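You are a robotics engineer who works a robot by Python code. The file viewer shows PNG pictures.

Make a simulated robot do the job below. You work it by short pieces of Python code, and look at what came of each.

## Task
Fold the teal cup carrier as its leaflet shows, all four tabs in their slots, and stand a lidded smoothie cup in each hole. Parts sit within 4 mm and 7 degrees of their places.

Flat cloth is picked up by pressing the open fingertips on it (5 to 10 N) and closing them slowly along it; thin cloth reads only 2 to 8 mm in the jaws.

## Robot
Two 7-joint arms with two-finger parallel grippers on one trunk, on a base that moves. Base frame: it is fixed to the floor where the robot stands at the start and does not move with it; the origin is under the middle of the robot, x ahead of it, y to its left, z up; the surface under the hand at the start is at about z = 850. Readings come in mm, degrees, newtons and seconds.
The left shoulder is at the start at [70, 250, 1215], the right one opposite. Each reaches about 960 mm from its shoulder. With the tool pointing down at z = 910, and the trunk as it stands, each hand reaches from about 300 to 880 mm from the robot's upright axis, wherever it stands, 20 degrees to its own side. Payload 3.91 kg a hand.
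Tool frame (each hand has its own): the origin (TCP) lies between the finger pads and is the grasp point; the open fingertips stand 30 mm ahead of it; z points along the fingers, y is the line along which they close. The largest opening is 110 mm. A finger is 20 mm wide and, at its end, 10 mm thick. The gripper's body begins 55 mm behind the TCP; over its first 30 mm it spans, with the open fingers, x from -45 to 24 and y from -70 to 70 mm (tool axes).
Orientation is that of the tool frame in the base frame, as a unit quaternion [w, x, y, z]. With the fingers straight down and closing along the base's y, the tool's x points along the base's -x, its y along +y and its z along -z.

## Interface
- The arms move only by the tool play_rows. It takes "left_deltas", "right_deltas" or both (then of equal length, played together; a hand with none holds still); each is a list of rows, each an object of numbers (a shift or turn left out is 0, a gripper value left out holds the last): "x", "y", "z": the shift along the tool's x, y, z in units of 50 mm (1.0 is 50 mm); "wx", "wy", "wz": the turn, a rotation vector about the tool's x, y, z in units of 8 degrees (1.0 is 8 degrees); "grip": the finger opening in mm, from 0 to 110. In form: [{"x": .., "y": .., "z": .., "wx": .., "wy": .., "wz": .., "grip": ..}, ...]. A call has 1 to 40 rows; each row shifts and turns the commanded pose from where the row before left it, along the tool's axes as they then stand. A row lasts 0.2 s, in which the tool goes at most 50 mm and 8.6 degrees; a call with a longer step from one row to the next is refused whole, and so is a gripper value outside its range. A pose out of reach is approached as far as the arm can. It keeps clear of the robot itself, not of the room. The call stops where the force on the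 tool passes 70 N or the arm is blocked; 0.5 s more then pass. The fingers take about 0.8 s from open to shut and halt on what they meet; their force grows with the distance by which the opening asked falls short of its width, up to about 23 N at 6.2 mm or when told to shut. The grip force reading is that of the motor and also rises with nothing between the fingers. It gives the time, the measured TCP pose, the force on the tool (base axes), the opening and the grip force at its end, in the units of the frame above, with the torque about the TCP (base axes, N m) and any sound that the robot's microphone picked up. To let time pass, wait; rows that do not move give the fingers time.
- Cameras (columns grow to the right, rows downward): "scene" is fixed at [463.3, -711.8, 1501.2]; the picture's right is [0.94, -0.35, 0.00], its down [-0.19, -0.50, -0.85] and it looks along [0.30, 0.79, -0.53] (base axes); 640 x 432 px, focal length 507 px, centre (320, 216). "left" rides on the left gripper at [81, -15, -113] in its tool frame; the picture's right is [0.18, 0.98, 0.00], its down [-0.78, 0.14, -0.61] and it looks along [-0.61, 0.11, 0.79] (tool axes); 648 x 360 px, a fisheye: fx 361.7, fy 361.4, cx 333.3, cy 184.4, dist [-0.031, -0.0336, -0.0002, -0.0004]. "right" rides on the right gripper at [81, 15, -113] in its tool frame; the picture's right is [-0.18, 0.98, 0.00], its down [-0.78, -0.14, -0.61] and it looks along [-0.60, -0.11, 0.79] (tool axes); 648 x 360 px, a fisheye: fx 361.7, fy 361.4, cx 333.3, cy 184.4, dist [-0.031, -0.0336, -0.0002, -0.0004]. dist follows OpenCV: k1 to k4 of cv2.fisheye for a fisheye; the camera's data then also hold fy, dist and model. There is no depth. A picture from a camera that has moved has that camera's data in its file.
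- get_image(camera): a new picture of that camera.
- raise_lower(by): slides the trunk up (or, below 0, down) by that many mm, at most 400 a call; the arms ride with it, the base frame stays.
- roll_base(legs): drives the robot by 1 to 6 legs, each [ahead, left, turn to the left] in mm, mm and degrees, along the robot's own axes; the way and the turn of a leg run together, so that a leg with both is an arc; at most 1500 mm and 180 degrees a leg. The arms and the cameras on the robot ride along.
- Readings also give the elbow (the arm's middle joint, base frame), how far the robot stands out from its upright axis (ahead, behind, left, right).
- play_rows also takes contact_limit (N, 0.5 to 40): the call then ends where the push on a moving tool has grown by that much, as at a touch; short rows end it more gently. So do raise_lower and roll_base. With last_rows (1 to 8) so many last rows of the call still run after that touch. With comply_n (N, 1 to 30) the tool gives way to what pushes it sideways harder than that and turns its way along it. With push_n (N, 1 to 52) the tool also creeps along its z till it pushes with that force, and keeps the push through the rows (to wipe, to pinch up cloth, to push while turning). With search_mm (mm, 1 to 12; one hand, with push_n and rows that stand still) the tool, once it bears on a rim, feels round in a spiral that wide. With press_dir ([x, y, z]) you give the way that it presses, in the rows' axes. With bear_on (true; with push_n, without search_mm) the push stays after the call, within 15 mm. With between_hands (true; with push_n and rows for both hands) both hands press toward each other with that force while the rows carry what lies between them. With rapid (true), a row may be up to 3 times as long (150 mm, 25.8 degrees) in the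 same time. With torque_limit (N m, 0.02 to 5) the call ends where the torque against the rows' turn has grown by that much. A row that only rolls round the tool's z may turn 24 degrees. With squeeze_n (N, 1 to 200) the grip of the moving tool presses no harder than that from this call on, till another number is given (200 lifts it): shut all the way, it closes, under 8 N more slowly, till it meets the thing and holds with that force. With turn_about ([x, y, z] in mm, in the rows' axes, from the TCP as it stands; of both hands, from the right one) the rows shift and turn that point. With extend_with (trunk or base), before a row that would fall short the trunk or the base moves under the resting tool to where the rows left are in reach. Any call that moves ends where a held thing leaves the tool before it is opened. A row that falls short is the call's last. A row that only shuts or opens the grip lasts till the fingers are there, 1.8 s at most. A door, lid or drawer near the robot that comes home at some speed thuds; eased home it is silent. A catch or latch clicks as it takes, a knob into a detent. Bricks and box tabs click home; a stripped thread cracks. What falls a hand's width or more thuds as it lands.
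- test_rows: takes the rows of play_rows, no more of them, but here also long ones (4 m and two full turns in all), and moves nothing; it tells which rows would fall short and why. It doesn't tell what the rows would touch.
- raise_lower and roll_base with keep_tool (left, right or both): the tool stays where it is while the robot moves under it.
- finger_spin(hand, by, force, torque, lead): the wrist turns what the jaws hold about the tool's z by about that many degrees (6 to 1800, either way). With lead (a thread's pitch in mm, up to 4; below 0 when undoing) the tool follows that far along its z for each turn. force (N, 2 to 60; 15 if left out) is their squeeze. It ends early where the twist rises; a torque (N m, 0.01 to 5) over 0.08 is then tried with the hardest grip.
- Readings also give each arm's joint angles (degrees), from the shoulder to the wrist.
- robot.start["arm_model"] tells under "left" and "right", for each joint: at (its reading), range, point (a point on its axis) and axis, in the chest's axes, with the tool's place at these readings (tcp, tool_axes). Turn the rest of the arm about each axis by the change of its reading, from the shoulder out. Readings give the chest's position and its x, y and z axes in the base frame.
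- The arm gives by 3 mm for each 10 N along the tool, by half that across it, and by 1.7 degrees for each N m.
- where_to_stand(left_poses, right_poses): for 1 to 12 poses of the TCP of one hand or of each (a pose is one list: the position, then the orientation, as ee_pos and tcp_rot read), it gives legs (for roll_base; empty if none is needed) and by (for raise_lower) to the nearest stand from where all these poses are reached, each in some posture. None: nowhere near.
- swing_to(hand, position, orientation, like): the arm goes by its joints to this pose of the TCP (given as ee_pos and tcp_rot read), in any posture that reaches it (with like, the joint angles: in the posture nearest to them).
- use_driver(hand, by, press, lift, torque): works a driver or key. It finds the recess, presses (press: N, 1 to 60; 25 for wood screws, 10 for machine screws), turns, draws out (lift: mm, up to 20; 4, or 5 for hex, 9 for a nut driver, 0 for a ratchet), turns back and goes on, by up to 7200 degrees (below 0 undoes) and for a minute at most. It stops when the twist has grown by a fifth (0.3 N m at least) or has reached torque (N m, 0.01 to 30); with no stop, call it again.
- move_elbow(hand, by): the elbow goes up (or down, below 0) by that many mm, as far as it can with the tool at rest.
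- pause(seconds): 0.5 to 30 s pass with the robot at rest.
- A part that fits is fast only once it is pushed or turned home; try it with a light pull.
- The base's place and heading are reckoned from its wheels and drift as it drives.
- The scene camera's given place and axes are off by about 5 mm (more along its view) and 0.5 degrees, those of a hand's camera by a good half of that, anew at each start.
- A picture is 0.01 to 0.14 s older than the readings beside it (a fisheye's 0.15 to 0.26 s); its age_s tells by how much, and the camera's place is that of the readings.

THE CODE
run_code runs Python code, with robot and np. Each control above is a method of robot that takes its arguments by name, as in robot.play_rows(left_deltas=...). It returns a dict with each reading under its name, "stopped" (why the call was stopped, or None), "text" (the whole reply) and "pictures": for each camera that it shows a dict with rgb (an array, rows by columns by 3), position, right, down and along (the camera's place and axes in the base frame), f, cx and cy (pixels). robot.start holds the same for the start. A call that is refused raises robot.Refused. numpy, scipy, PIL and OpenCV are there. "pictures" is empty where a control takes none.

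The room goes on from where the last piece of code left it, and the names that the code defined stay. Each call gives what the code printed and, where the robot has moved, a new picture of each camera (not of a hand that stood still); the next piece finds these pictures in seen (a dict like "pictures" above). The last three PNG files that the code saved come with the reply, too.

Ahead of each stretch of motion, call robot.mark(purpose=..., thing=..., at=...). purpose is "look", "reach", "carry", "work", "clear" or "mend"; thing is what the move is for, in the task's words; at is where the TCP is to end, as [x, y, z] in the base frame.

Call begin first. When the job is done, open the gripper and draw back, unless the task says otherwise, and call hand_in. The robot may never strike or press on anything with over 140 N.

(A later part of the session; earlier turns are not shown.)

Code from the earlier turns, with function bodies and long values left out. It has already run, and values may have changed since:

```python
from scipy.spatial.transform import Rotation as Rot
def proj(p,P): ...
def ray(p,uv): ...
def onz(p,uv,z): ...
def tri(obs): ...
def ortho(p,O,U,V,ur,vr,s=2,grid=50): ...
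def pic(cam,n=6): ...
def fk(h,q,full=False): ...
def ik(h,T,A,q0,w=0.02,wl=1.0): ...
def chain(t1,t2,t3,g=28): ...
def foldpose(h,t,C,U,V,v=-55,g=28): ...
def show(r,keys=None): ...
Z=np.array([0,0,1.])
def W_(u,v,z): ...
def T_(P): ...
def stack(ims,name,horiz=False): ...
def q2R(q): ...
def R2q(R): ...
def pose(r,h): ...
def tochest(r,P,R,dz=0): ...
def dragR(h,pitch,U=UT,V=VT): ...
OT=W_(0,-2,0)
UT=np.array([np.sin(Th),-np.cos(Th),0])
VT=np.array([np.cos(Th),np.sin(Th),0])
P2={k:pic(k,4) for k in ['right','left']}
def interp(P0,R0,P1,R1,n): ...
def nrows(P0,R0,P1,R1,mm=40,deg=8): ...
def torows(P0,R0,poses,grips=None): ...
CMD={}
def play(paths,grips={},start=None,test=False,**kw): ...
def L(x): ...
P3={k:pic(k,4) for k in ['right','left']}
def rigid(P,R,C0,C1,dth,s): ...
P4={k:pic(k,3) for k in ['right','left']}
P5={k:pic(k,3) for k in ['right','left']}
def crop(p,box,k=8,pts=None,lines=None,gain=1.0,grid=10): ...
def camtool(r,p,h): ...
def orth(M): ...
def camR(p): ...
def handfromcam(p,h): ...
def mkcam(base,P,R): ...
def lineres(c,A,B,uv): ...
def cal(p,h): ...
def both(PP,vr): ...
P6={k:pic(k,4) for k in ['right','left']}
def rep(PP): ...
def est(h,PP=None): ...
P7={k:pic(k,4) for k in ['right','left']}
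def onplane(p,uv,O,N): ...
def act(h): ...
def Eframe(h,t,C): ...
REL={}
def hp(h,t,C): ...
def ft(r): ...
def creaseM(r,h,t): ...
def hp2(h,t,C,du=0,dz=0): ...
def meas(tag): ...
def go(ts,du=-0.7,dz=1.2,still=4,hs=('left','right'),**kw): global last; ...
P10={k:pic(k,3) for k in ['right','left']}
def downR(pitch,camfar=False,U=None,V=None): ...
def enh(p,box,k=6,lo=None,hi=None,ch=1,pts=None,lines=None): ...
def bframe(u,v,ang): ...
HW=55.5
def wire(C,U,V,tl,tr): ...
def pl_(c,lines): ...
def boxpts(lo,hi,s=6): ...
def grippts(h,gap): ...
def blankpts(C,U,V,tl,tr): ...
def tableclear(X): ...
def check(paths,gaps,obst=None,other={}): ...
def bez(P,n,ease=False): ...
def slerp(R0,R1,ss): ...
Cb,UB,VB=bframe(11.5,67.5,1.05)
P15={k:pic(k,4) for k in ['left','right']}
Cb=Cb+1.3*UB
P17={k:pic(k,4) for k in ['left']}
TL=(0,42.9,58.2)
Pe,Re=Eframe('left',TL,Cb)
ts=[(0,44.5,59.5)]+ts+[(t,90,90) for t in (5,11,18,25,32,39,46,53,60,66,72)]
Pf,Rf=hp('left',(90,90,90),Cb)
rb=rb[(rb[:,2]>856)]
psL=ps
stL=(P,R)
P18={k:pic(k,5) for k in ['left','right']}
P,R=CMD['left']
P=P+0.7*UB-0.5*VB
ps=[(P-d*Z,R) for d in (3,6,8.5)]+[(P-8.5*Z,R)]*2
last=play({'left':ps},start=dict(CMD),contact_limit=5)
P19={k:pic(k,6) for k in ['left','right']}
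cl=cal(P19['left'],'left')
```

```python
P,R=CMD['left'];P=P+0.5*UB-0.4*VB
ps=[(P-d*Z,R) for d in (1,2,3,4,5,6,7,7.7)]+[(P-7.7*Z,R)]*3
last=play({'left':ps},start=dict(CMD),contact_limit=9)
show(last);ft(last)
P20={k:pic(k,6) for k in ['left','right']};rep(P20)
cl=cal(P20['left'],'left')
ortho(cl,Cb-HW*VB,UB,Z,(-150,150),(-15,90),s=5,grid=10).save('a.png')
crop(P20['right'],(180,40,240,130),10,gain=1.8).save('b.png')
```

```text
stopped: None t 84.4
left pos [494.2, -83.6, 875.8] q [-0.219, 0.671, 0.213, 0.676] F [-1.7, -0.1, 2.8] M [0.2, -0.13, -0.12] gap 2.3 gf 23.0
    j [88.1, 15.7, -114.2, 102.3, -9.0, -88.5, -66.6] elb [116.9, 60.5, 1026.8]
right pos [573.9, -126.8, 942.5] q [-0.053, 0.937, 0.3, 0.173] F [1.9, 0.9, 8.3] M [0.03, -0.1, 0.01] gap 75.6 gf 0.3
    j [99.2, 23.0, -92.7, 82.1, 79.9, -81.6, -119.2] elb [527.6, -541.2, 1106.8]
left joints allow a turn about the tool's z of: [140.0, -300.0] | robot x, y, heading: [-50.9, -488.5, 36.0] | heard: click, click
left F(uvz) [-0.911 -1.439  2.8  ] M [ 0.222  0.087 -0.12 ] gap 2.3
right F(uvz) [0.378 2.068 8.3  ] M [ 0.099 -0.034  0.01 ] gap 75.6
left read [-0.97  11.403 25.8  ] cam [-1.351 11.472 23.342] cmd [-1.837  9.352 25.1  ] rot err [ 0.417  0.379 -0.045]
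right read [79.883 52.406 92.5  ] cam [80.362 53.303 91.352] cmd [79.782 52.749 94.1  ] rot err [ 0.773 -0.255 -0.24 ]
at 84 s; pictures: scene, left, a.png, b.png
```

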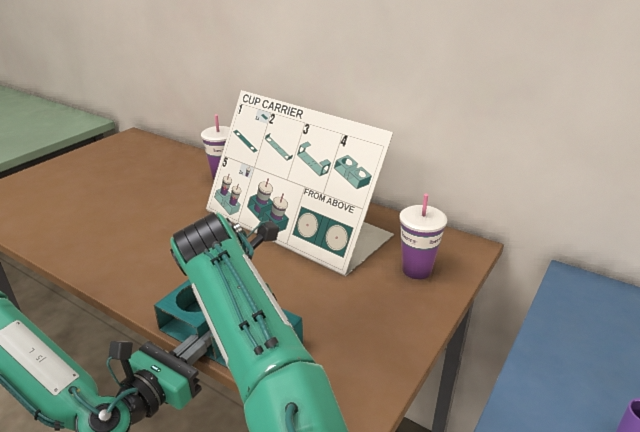

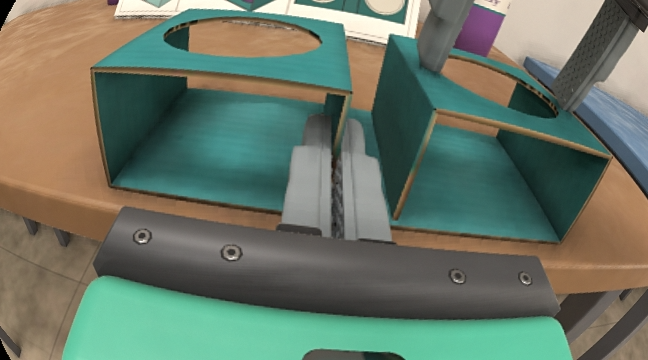

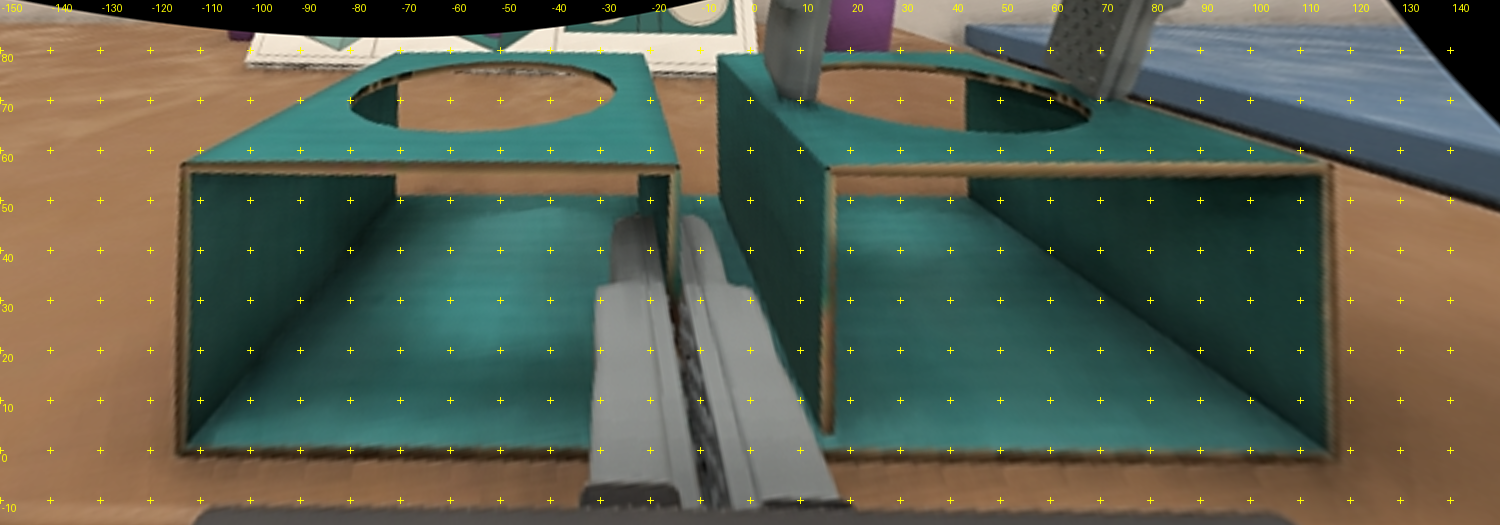

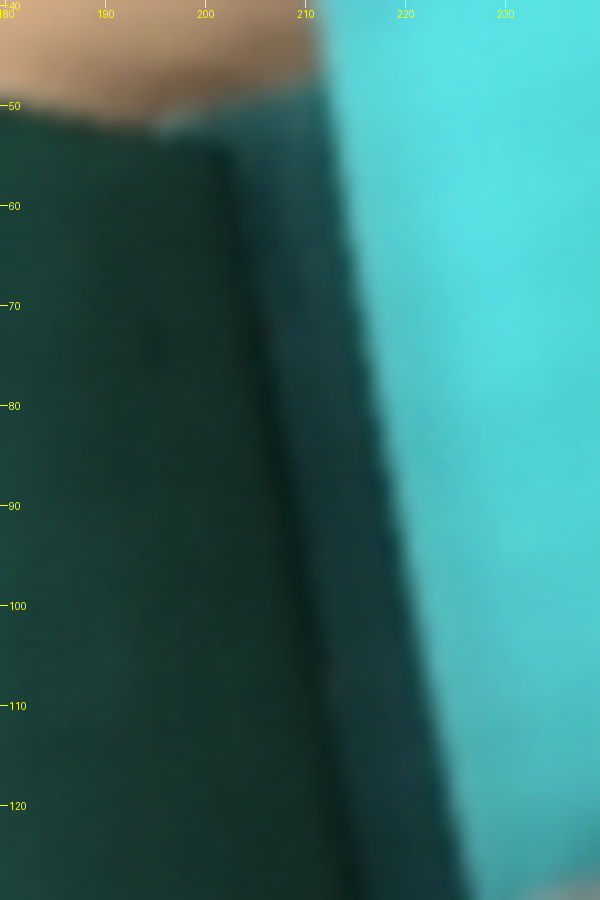

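```python
P,R=CMD['left']
last=play({'left':[(P+0.8*Z,R),(P+1.5*Z,R)]+[(P+1.5*Z,R)]*2},start=dict(CMD),contact_limit=5)
ft(last);print(last['text'].split('\n')[-1])
P,R=CMD['left']
robot.mark(purpose='clear',thing='cup carrier',at=L(P-55*VB+12*Z))
Pr,Rr=act('right')
paths={'left':[(P-0.5*Z,R),(P-0.5*Z,R),(P-10*VB,R),(P-26*VB+2*Z,R),(P-42*VB+6*Z,R),(P-55*VB+12*Z,R)],
       'right':[(Pr,Rr)]*3+[(Pr+6*Z,Rr),(Pr+18*Z,Rr),(Pr+32*Z+5*UB,Rr)]}
last=play(paths,{'left':[10,13,13,13,13,25]},start={'left':(P,R),'right':(Pr,Rr)})
show(last);ft(last)
P21={k:pic(k,6) for k in ['left','right']};rep(P21)
cl=cal(P21['left'],'left');cr=cal(P21['right'],'right')
ortho(cl,Cb-HW*VB,UB,Z,(-150,150),(-15,90),s=5,grid=10).save('a.png')
ortho(cr,Cb+59.7*Z,UB,VB,(-150,150),(-75,75),s=5,grid=10).save('b.png')
```

```text
left F(uvz) [-1.832 -2.378 -0.6  ] M [ 0.209  0.034 -0.13 ] gap 2.3
right F(uvz) [0.099 2.022 9.6  ] M [ 0.073 -0.053 -0.05 ] gap 75.6
chest axes: [[0.8068, 0.5908, -0.0037], [-0.5908, 0.8068, 0.0], [0.003, 0.0022, 1.0]]
stopped: None t 87.3
left pos [449.1, -115.2, 885.1] q [-0.218, 0.673, 0.218, 0.673] F [-0.2, 0.8, 1.0] M [-0.01, -0.01, 0.01] gap 25.3 gf 0.1
    j [89.7, 16.2, -114.1, 112.2, -7.2, -97.2, -67.7] elb [110.1, 62.3, 1029.3]
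right pos [578.9, -132.4, 967.7] q [-0.053, 0.937, 0.3, 0.169] F [-0.5, 0.4, -0.2] M [-0.03, -0.04, 0.0] gap 75.7 gf 0.1
    j [101.3, 23.3, -91.0, 81.3, 82.0, -84.4, -121.0] elb [527.4, -542.2, 1114.7]
left joints allow a turn about the tool's z of: [140.0, -310.0] | right joints allow a turn about the tool's z of: [310.0, -50.0] | robot x, y, heading: [-50.9, -488.6, 36.0]
left F(uvz) [-0.766  0.304  1.   ] M [ 0.002 -0.014  0.01 ] gap 25.3
right F(uvz) [-0.617 -0.173 -0.2  ] M [ 0.015 -0.048  0.   ] gap 75.7
left read [ -0.616 -43.665  35.1  ] cam [ -1.155 -43.828  35.671] cmd [ -0.829 -45.639  38.6  ] rot err [-0.106  0.089  0.385]
right read [ 87.332  53.335 117.7  ] cam [ 85.874  52.664 118.695] cmd [ 85.344  53.435 123.277] rot err [-0.354 -0.032  0.154]
at 87 s; pictures: scene, right, left, a.png, b.png
```

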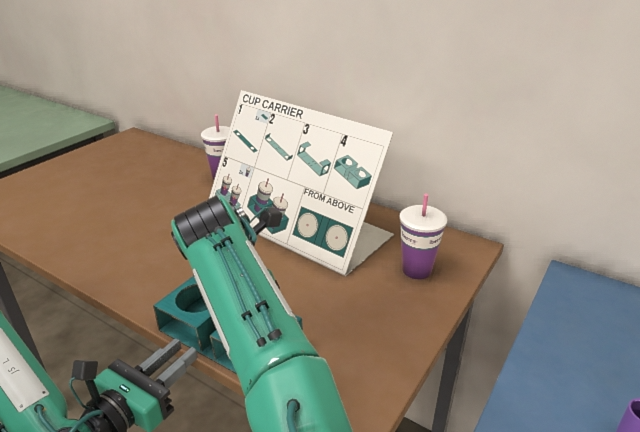

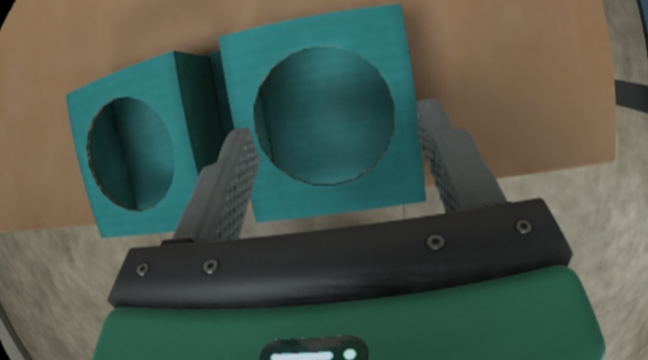

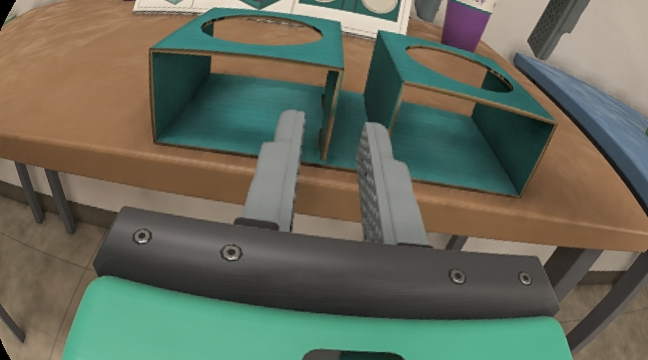

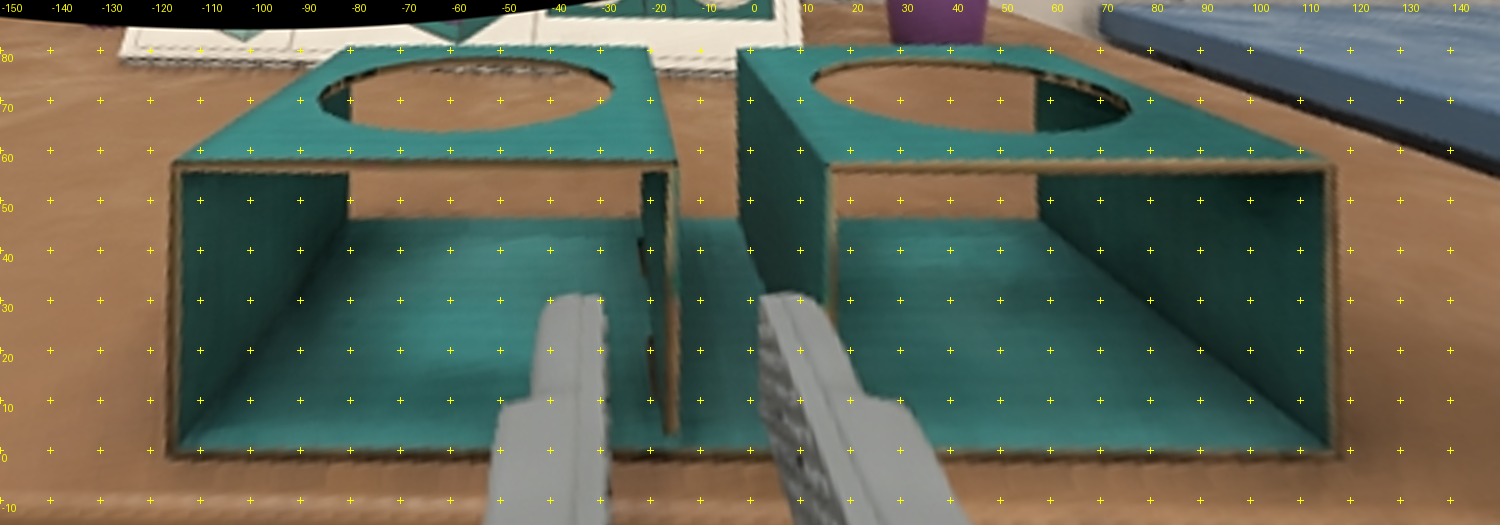

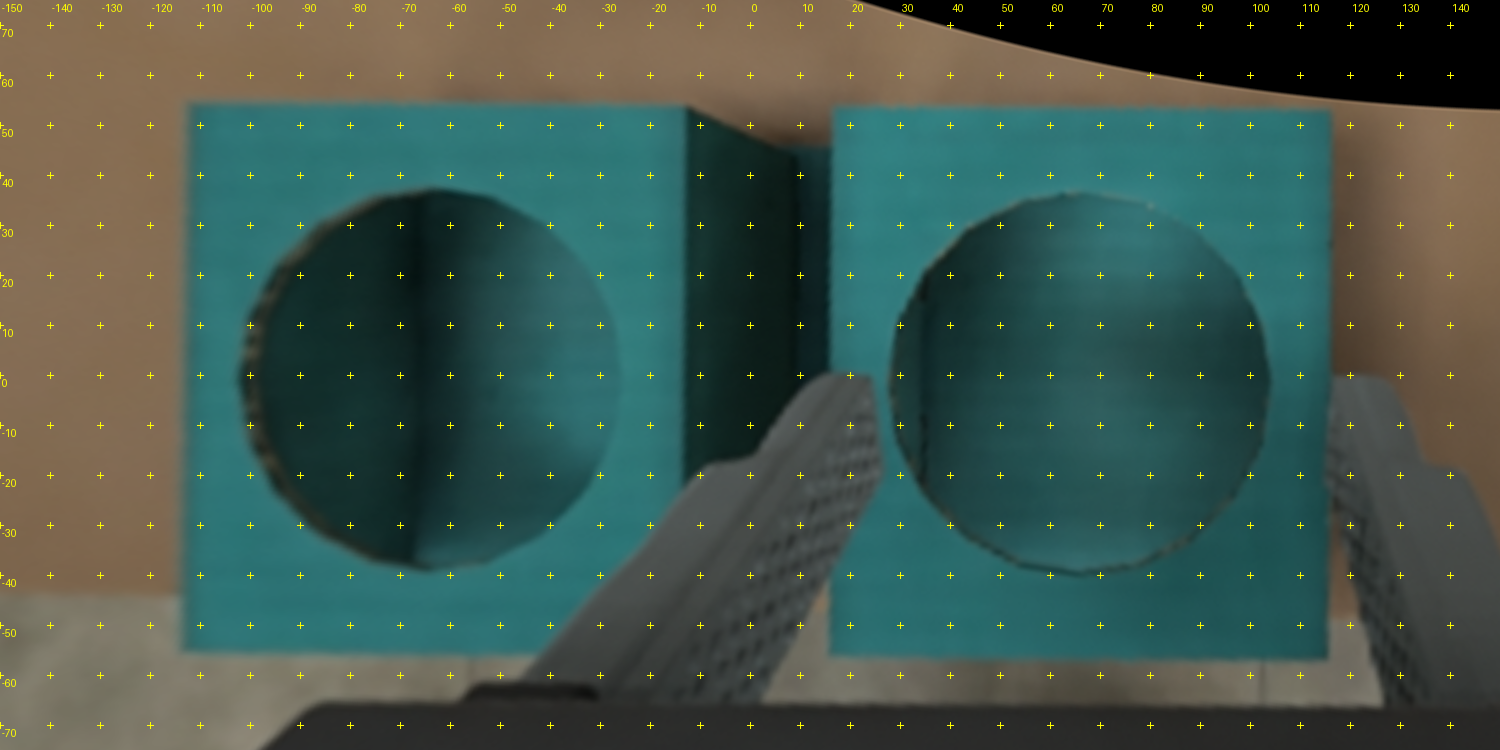

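```python
def cupview(c,u,v,s=3,w=75):
    O=W_(u,v,0);d=O-c['position'];d[2]=0;d/=np.linalg.norm(d);A=np.cross(d,Z)
    return ortho(c,O,A,Z,(-w,w),(-20,200),s=s,grid=20),T_(OT+A)
ims=[]
for PP,h in [(P3,'right'),(P4,'right'),(P5,'right'),(P15,'left'),(P17,'left')]:
    I,A=cupview(cal(PP[h],h),204,416,2.5);ims.append(I);print('R',T_(PP[h]['position']),A)
stack(ims,'a.png',True)
ims=[]
for PP,h in [(P2,'left'),(P5,'left'),(P6,'left'),(P7,'left'),(P15,'left')]:
    I,A=cupview(cal(PP[h],h),-414,520,2.5);ims.append(I);print('L',T_(PP[h]['position']),A)
stack(ims,'b.png',True)
```

```text
R [135.848 157.652 138.2  ] [ 0.968 -0.25   0.   ]
R [102.836  58.179 126.6  ] [ 0.963 -0.268  0.   ]
R [ 85.321 -50.181 127.1  ] [ 0.97  -0.244  0.   ]
R [-230.103 -148.112   13.2  ] [ 0.79  -0.613  0.   ]
R [-227.169 -107.108   20.7  ] [ 0.769 -0.639  0.   ]
L [ -5.928 116.09  370.   ] [0.702 0.712 0.   ]
L [-67.447 -52.42  126.4  ] [0.855 0.519 0.   ]
L [-185.52  -157.652  112.8  ] [0.947 0.32  0.   ]
L [-208.934 -156.178   12.9  ] [0.957 0.291 0.   ]
L [-230.103 -148.112   13.2  ] [0.964 0.265 0.   ]
at 87 s; pictures: a.png, b.png
```

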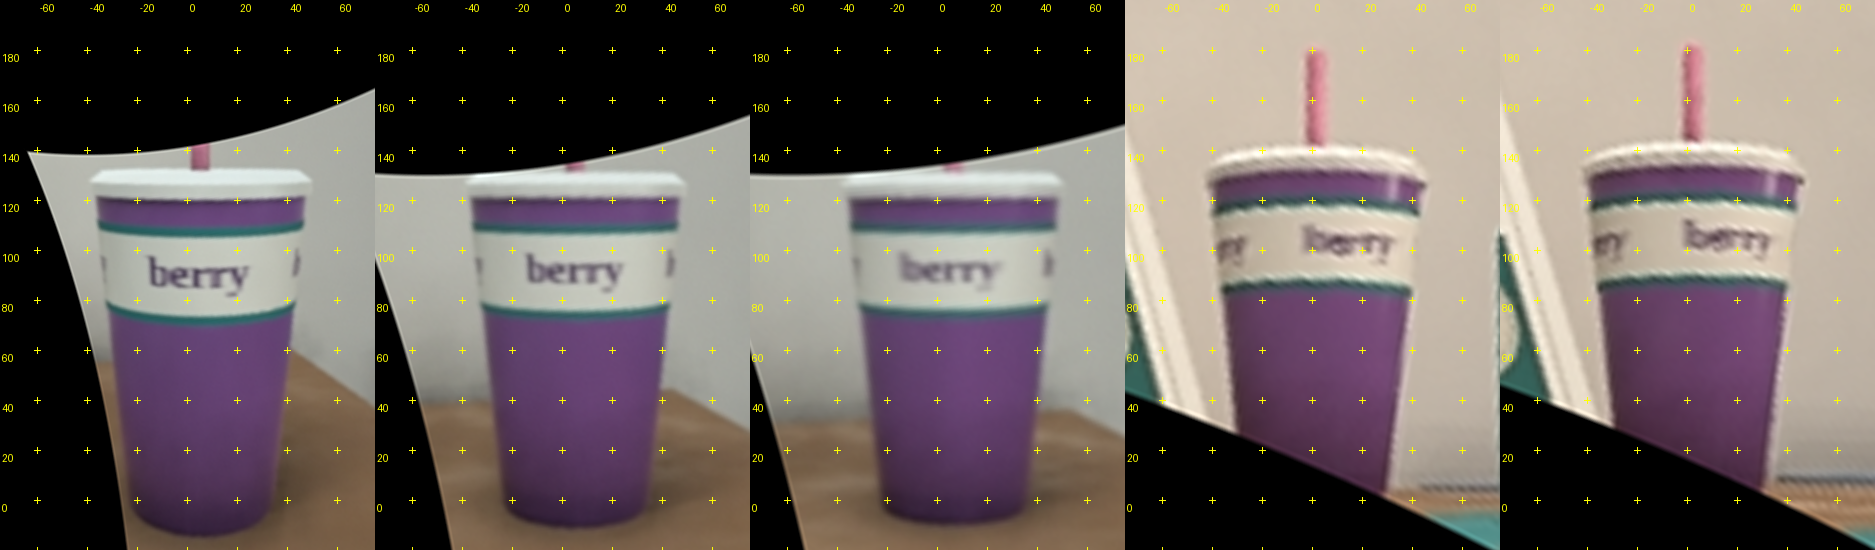

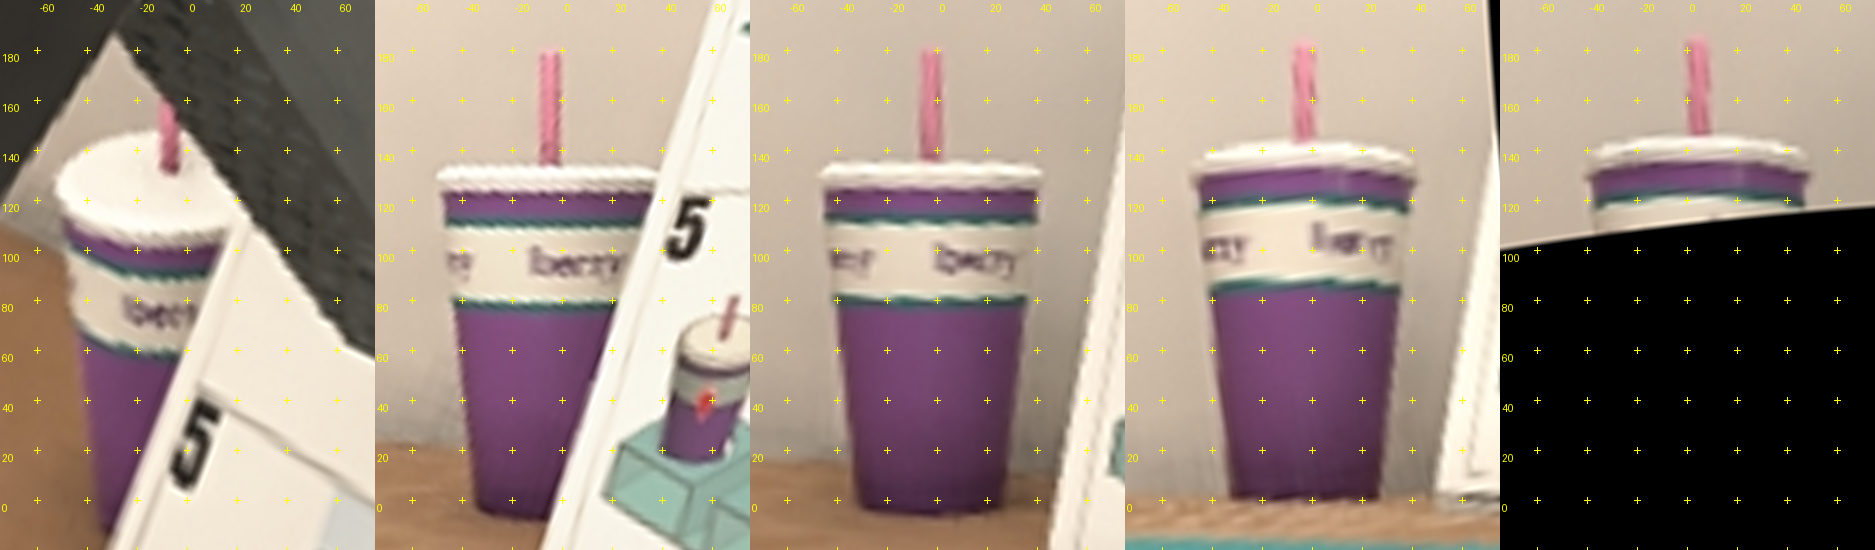

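```python
c2=cal(P2['left'],'left');c15=cal(P15['left'],'left');c10=cal(P10['right'],'right');c10l=cal(P10['left'],'left')
BLc=T_(onz(c2,(327,168),852));print('BL',BLc)
X,e=tri([(c2,(119,174)),(c15,(375,78))]);TLc=T_(X);print('TL',TLc,e)
X,e=tri([(c10,(243,43)),(c15,(160,99)),(c10l,(392,147))]);TRc=T_(X);print('TR',TRc,e)
X,e=tri([(c10,(421,48)),(c10l,(236,164))]);BRc=T_(X);print('BR',BRc,e)
def cupR(pitch,yaw,camup=True):
    y=np.radians(yaw);V=np.cos(y)*VT-np.sin(y)*UT
    return downR(pitch,camup,V=V)
CUP={'left':(-414.5,511),'right':(211,422)}
HOLE={'left':T_(Cb-65*UB)[:2],'right':T_(Cb+66.5*UB)[:2]}
np.set_printoptions(precision=0)
Ac=np.array(last['chest axes']);cp0=np.array(last['chest position']);print(T_(cp0))
for (du,dv,dz,pitch) in [(-80,260,200,35),(-80,260,280,45),(-100,240,200,35),(-100,240,120,30)]:
    cp=cp0+du*UT+dv*VT+dz*Z;print('stand',du,dv,dz,pitch)
    for h,y1,y2 in [('left',0,-35),('right',0,25)]:
        q=np.array([70,20,-60,60,0,-50,-60.])
        for nm,(u,v),z,yaw in [('cup',CUP[h],92,y1),('above',HOLE[h],170,y2),('hole',HOLE[h],95,y2)]:
            R=cupR(pitch,yaw);P=W_(u,v,z)-12*R[:,2]
            q,e=ik(h,Ac@(P-cp),Ac@R,q,w=0.005)
            print('  ',h,nm,q,round(e,1),T_(cp+Ac.T@fk(h,q,True)[2][3]))
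```

```text
BL [-327.647  350.536    2.   ]
TL [-315.089  500.098  265.42 ] [array([-0.6,  1.6]), array([-0.8, -0.9])]
TR [105.873 457.367 260.526] [array([-1. ,  0.5]), array([-2. , -0.1]), array([ 0.3, -2.2])]
BR [ 95.473 315.957   5.41 ] [array([-1.2,  0.1]), array([-1., -0.])]
[  18. -666.  191.]
stand -80 260 200 35
   left cup [  77.   29.  -95.   46.   55.  -24. -138.] 0.0 [-497.   -1.  309.]
   left above [  72.   32.  -92.  134.   18.  -71. -106.] 0.0 [-514.  -20.  279.]
   left hole [  60.   32.  -94.  129.    7.  -67. -109.] 0.0 [-517.  -50.  217.]
   right cup [  71.   42.  -87.   79.   27.  -43. -112.] 0.0 [430. -31. 288.]
   right above [  65.   60.  -87.  144.   16.  -66. -107.] 1.5 [ 517. -125.  298.]
   right hole [  50.   58.  -85.  138.    3.  -61. -107.] 0.0 [ 512. -148.  246.]
stand -80 260 280 45
   left cup [  69.   18.  -78.   25.   69.  -30. -170.] 0.0 [-428.   13.  338.]
   left above [  63.   30.  -91.  127.   22.  -71. -114.] 0.0 [-504.  -37.  307.]
   left hole [  56.   30.  -95.  121.   13.  -65. -113.] 0.0 [-503.  -58.  270.]
   right cup [  68.   37.  -89.   69.   38.  -41. -121.] 0.0 [401. -18. 348.]
   right above [  58.   56.  -88.  137.   19.  -65. -111.] 0.0 [ 504. -122.  345.]
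   right hole [  47.   54.  -87.  130.    8.  -60. -111.] 0.0 [ 496. -141.  302.]
stand -100 240 200 35
   left cup [  76.   23.  -92.   38.   59.  -24. -145.] 0.0 [-482.   -7.  302.]
   left above [  72.   29.  -92.  129.   20.  -70. -107.] 0.0 [-516.  -29.  280.]
   left hole [  62.   29.  -94.  125.    9.  -66. -108.] 0.0 [-517.  -55.  222.]
   right cup [  72.   41.  -88.   74.   30.  -39. -115.] 0.0 [406. -46. 295.]
   right above [  64.   63.  -85.  142.   19.  -61. -110.] 0.0 [ 510. -164.  305.]
   right hole [  51.   61.  -84.  136.    6.  -56. -109.] 0.0 [ 503. -179.  260.]
stand -100 240 120 30
   left cup [  82.   28.  -94.   49.   50.  -27. -134.] 0.0 [-515.  -14.  260.]
   left above [  84.   29.  -91.  133.   25.  -71. -102.] 0.0 [-518.  -15.  270.]
   left hole [  72.   29.  -93.  130.   13.  -69. -104.] 0.0 [-521.  -33.  197.]
   right cup [  77.   44.  -86.   81.   29.  -43. -115.] 0.0 [423. -53. 242.]
   right above [  83.   65.  -91.  144.   28.  -59. -108.] 9.4 [ 517. -158.  287.]
   right hole [  63.   64.  -86.  142.   10.  -59. -107.] 0.0 [ 514. -172.  223.]
at 87 s; pictures: none, as the robot has not moved
```

```python
np.set_printoptions(precision=1)
drv=-65*UT+265*VT
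YAW={'left':-12,'right':0}
def cupgrip(h,u,v,z=98,yaw=None,pitch=30):
    R=cupR(pitch,YAW[h] if yaw is None else yaw);return W_(u,v,z)-12*R[:,2],R
def hdir(R):d=R[:,2].copy();d[2]=0;return d/np.linalg.norm(d)
robot.mark(purpose='reach',thing='smoothie cups',at=L(cupgrip('right',*CUP['right'])[0]))
last=robot.raise_lower(by=230)
paths={};start={}
for h in ['left','right']:
    P,R=cupgrip(h,*CUP[h]);pre=P-150*hdir(R)+45*Z-drv
    start[h]=act(h);P0,R0=start[h];n=12
    ss=np.arange(1,n+1)/n;ss=ss*ss*(3-2*ss)*.5+ss*.5
    paths[h]=list(zip([P0+(pre-P0)*s for s in ss],slerp(R0,R,ss)))
    print(h,T_(P0),T_(pre))
gaps={'left':list(np.linspace(35,110,12)),'right':list(np.linspace(80,110,12))}
check(paths,gaps,blankpts(Cb,UB,VB,(90,90,90),(90,90,90)))
t=play(paths,start=start,test=True)['text'];print(t)
if 'every row' in t:
    last=play(paths,gaps,start=start);show(last)
```

```text
left [ -0.8 -45.2 265.2] [-382.8   89.1  149. ]
right [ 85.7  53.1 348.2] [276.   -3.4 149. ]
 0 left table 233 obst 189 | right table 306 obst 246 | hands 81
 1 left table 225 obst 179 | right table 293 obst 233 | hands 94
 2 left table 215 obst 168 | right table 276 obst 217 | hands 102
 3 left table 205 obst 155 | right table 258 obst 199 | hands 131
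 4 left table 193 obst 143 | right table 239 obst 179 | hands 180
 5 left table 182 obst 134 | right table 219 obst 159 | hands 238
 6 left table 171 obst 136 | right table 199 obst 140 | hands 297
 7 left table 162 obst 152 | right table 180 obst 124 | hands 354
 8 left table 151 obst 170 | right table 163 obst 113 | hands 408
 9 left table 140 obst 189 | right table 148 obst 107 | hands 455
10 left table 132 obst 207 | right table 135 obst 104 | hands 492
11 left table 125 obst 220 | right table 125 obst 104 | hands 518
every row is in reach
stopped: None t 93.2
left pos [343.7, 276.5, 998.7] q [-0.096, 0.85, 0.171, 0.489] F [-0.7, 0.4, 0.6] M [0.0, 0.03, 0.01] gap 110.0 gf 0.1
    j [98.4, 51.8, -130.8, 86.1, -1.3, -14.1, -71.3] elb [-117.8, 157.7, 1297.4]
right pos [640.6, -321.3, 999.5] q [-0.151, 0.828, 0.257, 0.475] F [0.3, 0.9, -0.1] M [-0.02, 0.0, -0.03] gap 107.5 gf 0.1
    j [78.1, 55.7, -103.5, 113.5, 8.2, -57.6, -85.8] elb [525.7, -767.1, 1217.4]
left joints allow a turn about the tool's z of: [130.0, -360.0] | right joints allow a turn about the tool's z of: [360.0, -120.0] | robot x, y, heading: [-50.9, -488.5, 36.0]
at 93 s; pictures: scene, right, left
```

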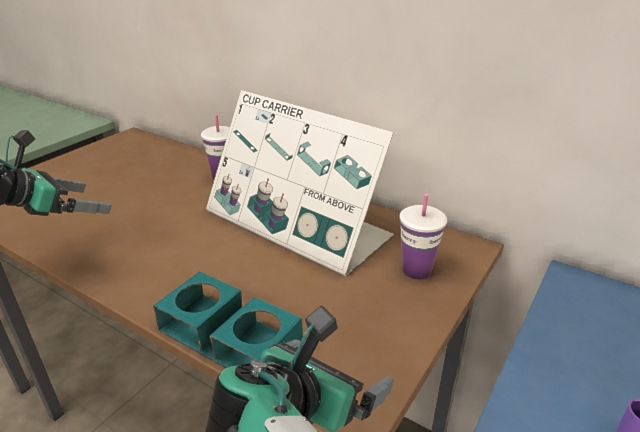

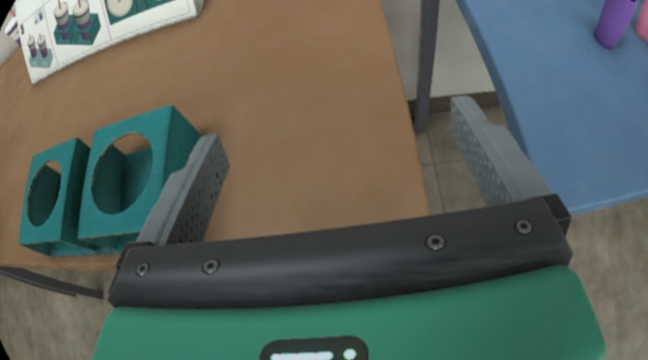

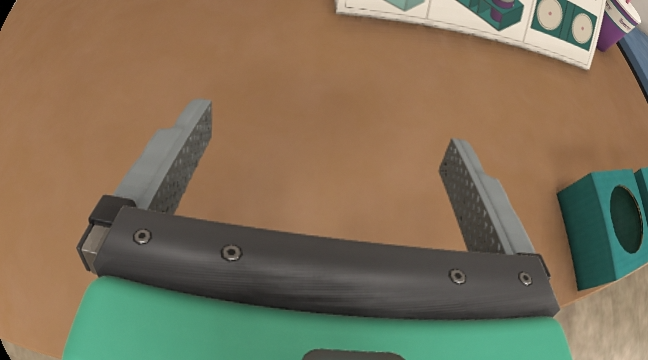

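```python
Sc_fold=pic('scene',6)
hd=np.radians(last['robot x, y, heading'][2])
leg=[float(drv[:2]@[np.cos(hd),np.sin(hd)]),float(drv[:2]@[-np.sin(hd),np.cos(hd)]),0];print(leg)
last=robot.roll_base(legs=[leg]);show(last)
P22={k:pic(k,4) for k in ['left','right']}
for h in P22:print(h,T_(handfromcam(P22[h],h)[0]))
def cuplines(u,v,z0=0):
    a=np.linspace(0,2*np.pi,49)
    return [np.array([W_(u+r*np.cos(t),v+r*np.sin(t),z+z0) for t in a]) for z,r in [(0,28.5),(77,37),(110,40.7),(126,44)]]
ims=[]
for h in ['left','right']:
    c=cal(P22[h],h);ims.append(crop(c,(160,0,520,200),4,lines=[proj(c,l) for l in cuplines(*CUP[h])],gain=1.3))
stack(ims,'a.png')
```

```text
[266.4578287219548, 58.73862028326334, 0]
stopped: None t 95.9
left pos [534.6, 484.0, 999.0] q [-0.095, 0.851, 0.168, 0.489] F [0.9, 0.6, -0.7] M [-0.05, 0.02, -0.03] gap 110.0 gf 0.1
    j [98.6, 51.8, -130.9, 86.1, -1.1, -14.2, -71.3] elb [72.6, 368.5, 1301.1]
right pos [827.2, -115.3, 998.9] q [-0.15, 0.828, 0.254, 0.476] F [0.1, 0.7, 0.8] M [-0.02, -0.01, 0.0] gap 107.5 gf 0.1
    j [78.2, 55.7, -103.5, 113.5, 8.4, -57.6, -86.0] elb [709.5, -560.3, 1220.1]
robot x, y, heading: [131.7, -279.9, 36.1]
left [-444.2  365.9  148.5]
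right [214.  268.4 149.2]
at 96 s; pictures: scene, right, left, a.png
```

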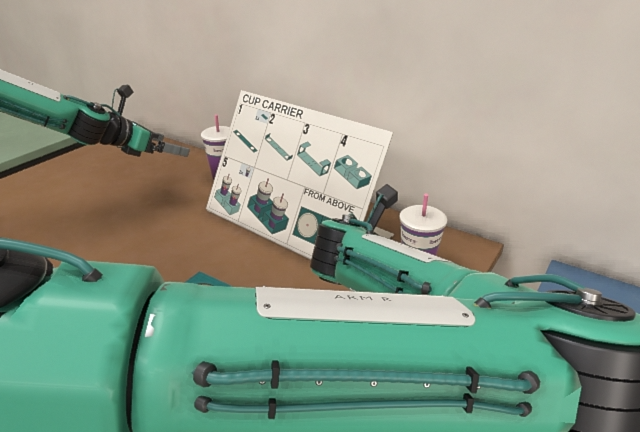

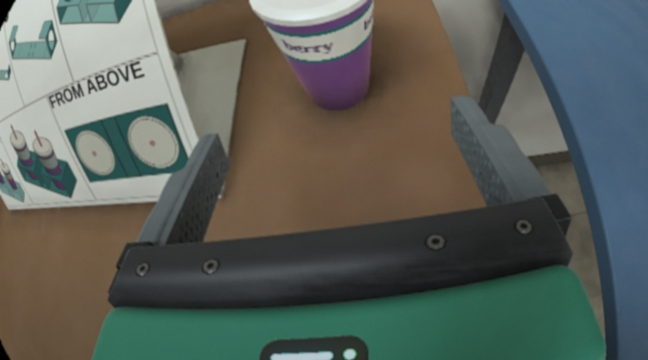

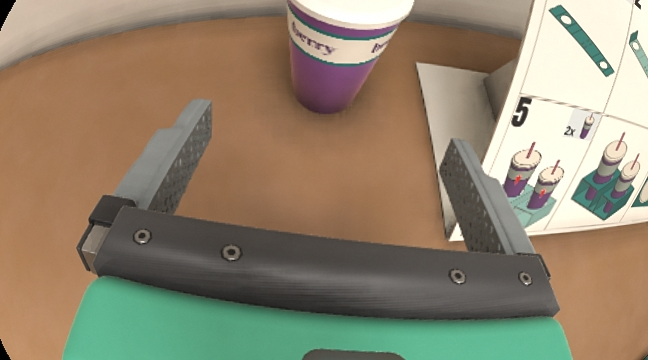

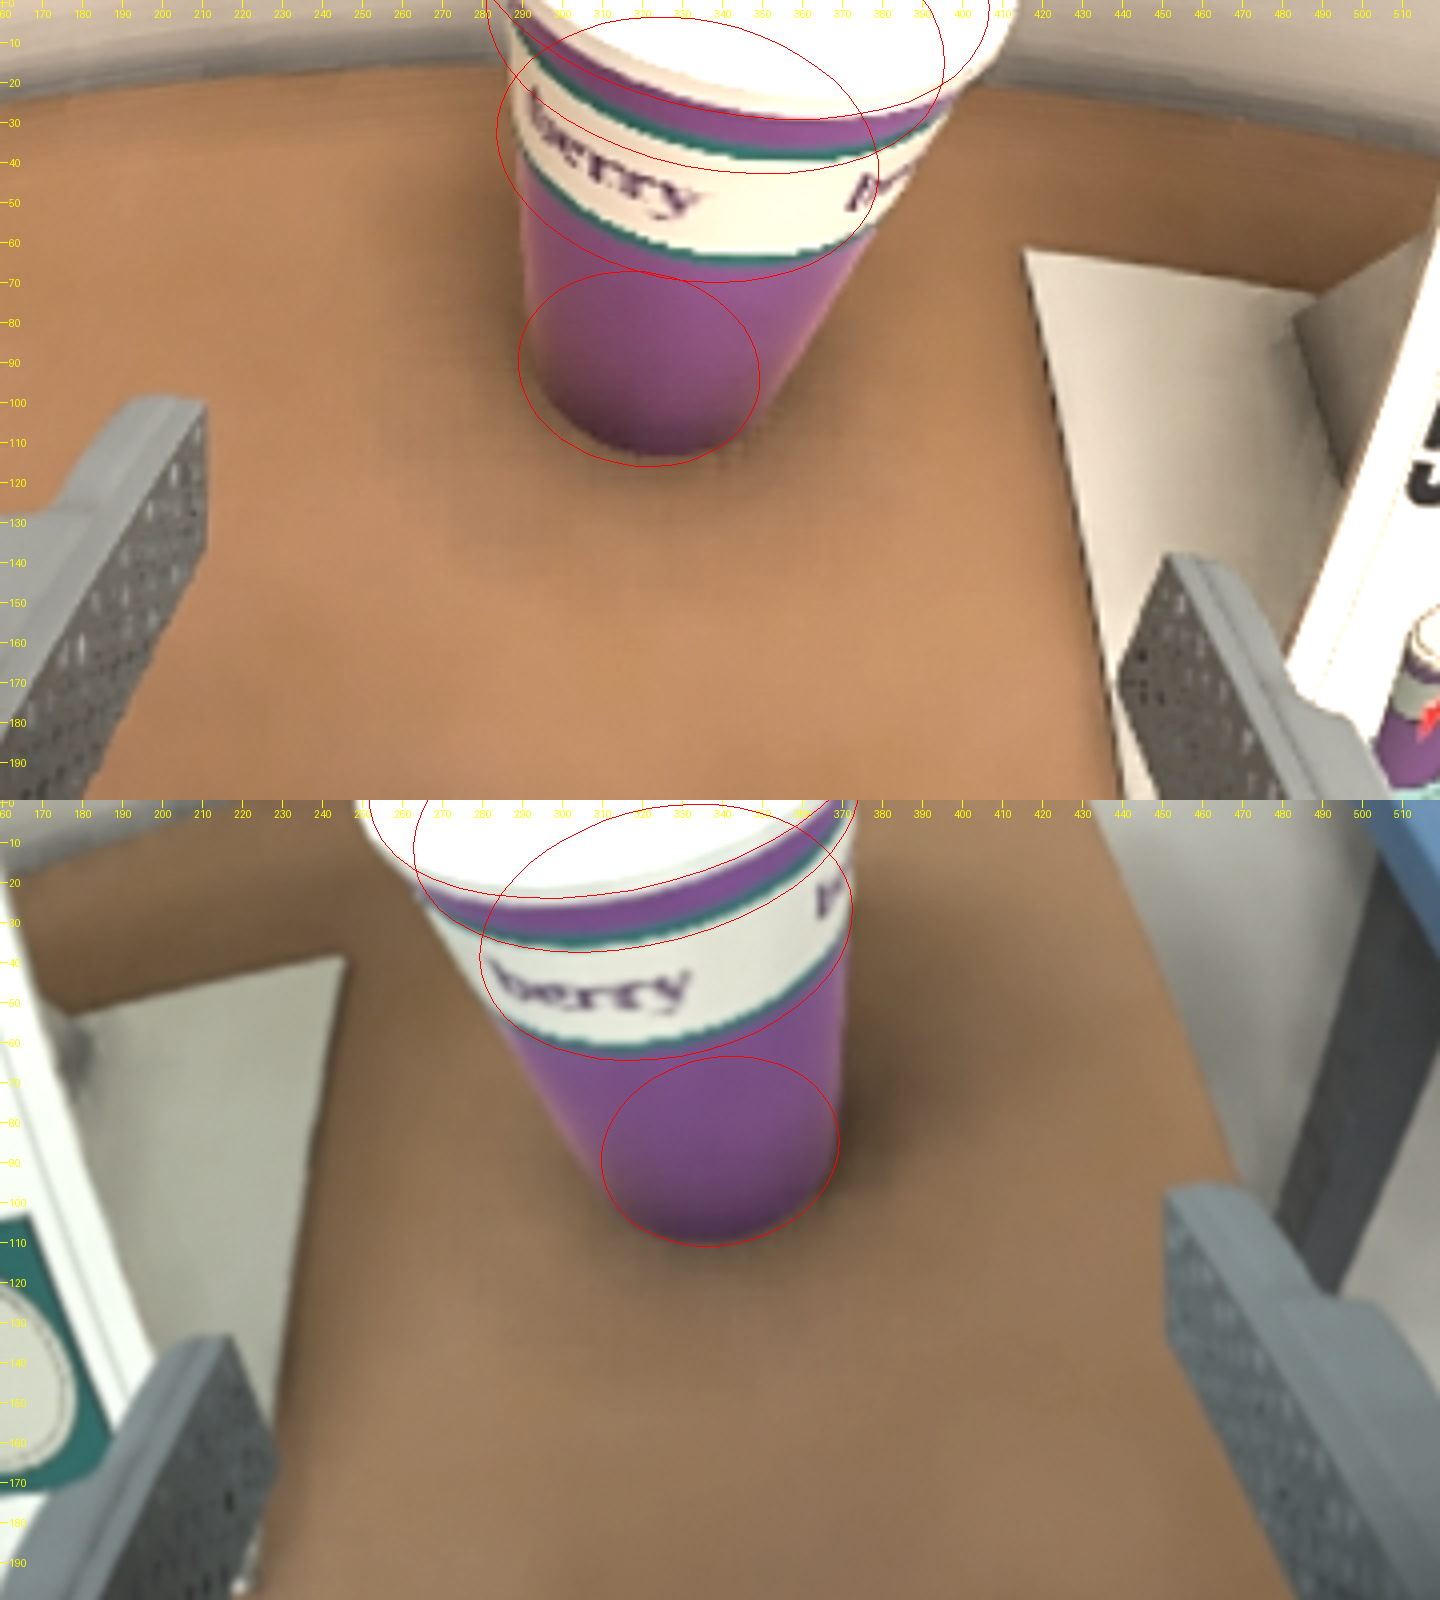

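```python
CUP={'left':(-410.7,514),'right':(209.7,423)}
paths={};start={}
for h in ['left','right']:
    P,R=cupgrip(h,*CUP[h]);start[h]=est(h,P22);P0,R0=start[h]
    pts=bez([P0,P-90*hdir(R)+8*Z,P-12*hdir(R),P],8)
    paths[h]=list(zip(pts,slerp(R0,R,np.arange(1,9)/8)))
leaf=np.array([W_(*(BLc*(1-a)*(1-b)+BRc*a*(1-b)+TLc*(1-a)*b+TRc*a*b)) for a in np.linspace(0,1,100) for b in np.linspace(0,1,80)])
check(paths,{'left':110,'right':110},leaf)
t=play(paths,start=start,test=True)['text'];print(t)
if 'every row' in t:
    last=play(paths,{'left':110,'right':110},start=start);show(last)
    P23={k:pic(k,4) for k in ['left','right']};rep(P23)
    ims=[]
    for h in ['left','right']:
        c=cal(P23[h],h);ims.append(crop(c,(140,0,540,250),3.4,lines=[proj(c,l) for l in cuplines(*CUP[h])[-1:]],gain=1.0))
    stack(ims,'a.png')
```

```text
0 left table 112 obst 51 | right table 112 obst 74 | hands 512
 1 left table 102 obst 43 | right table 102 obst 57 | hands 506
 2 left table 95 obst 36 | right table 95 obst 47 | hands 500
 3 left table 89 obst 36 | right table 89 obst 41 | hands 495
 4 left table 85 obst 30 | right table 85 obst 39 | hands 490
 5 left table 82 obst 28 | right table 82 obst 38 | hands 486
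 6 left table 81 obst 28 | right table 81 obst 34 | hands 484
 7 left table 80 obst 30 | right table 80 obst 32 | hands 482
every row is in reach
stopped: None t 98.6
left pos [664.7, 537.5, 956.2] q [-0.1, 0.849, 0.17, 0.49] F [0.3, -0.1, -0.1] M [0.01, 0.0, 0.0] gap 110.0 gf 0.1
    j [84.6, 30.1, -124.0, 47.3, -0.9, 0.5, -66.4] elb [218.5, 325.0, 1228.1]
right pos [943.1, -29.8, 955.0] q [-0.148, 0.827, 0.259, 0.477] F [0.4, 0.3, -0.1] M [-0.02, -0.01, 0.03] gap 107.5 gf 0.2
    j [77.1, 40.8, -103.4, 82.6, 12.4, -41.3, -88.8] elb [727.0, -460.0, 1199.1]
left joints allow a turn about the tool's z of: [170.0, -310.0] | right joints allow a turn about the tool's z of: [320.0, -120.0] | robot x, y, heading: [131.7, -279.9, 36.1]
left read [-415.   504.8  106.2] cam [-414.4  504.5  103. ] cmd [-412.9  503.8  104. ] rot err [0.  0.3 0. ]
right read [210.  411.3 105. ] cam [208.6 411.8 104.3] cmd [209.7 412.6 104. ] rot err [-0.1 -0.1  0.1]
at 99 s; pictures: scene, right, left, a.png
```

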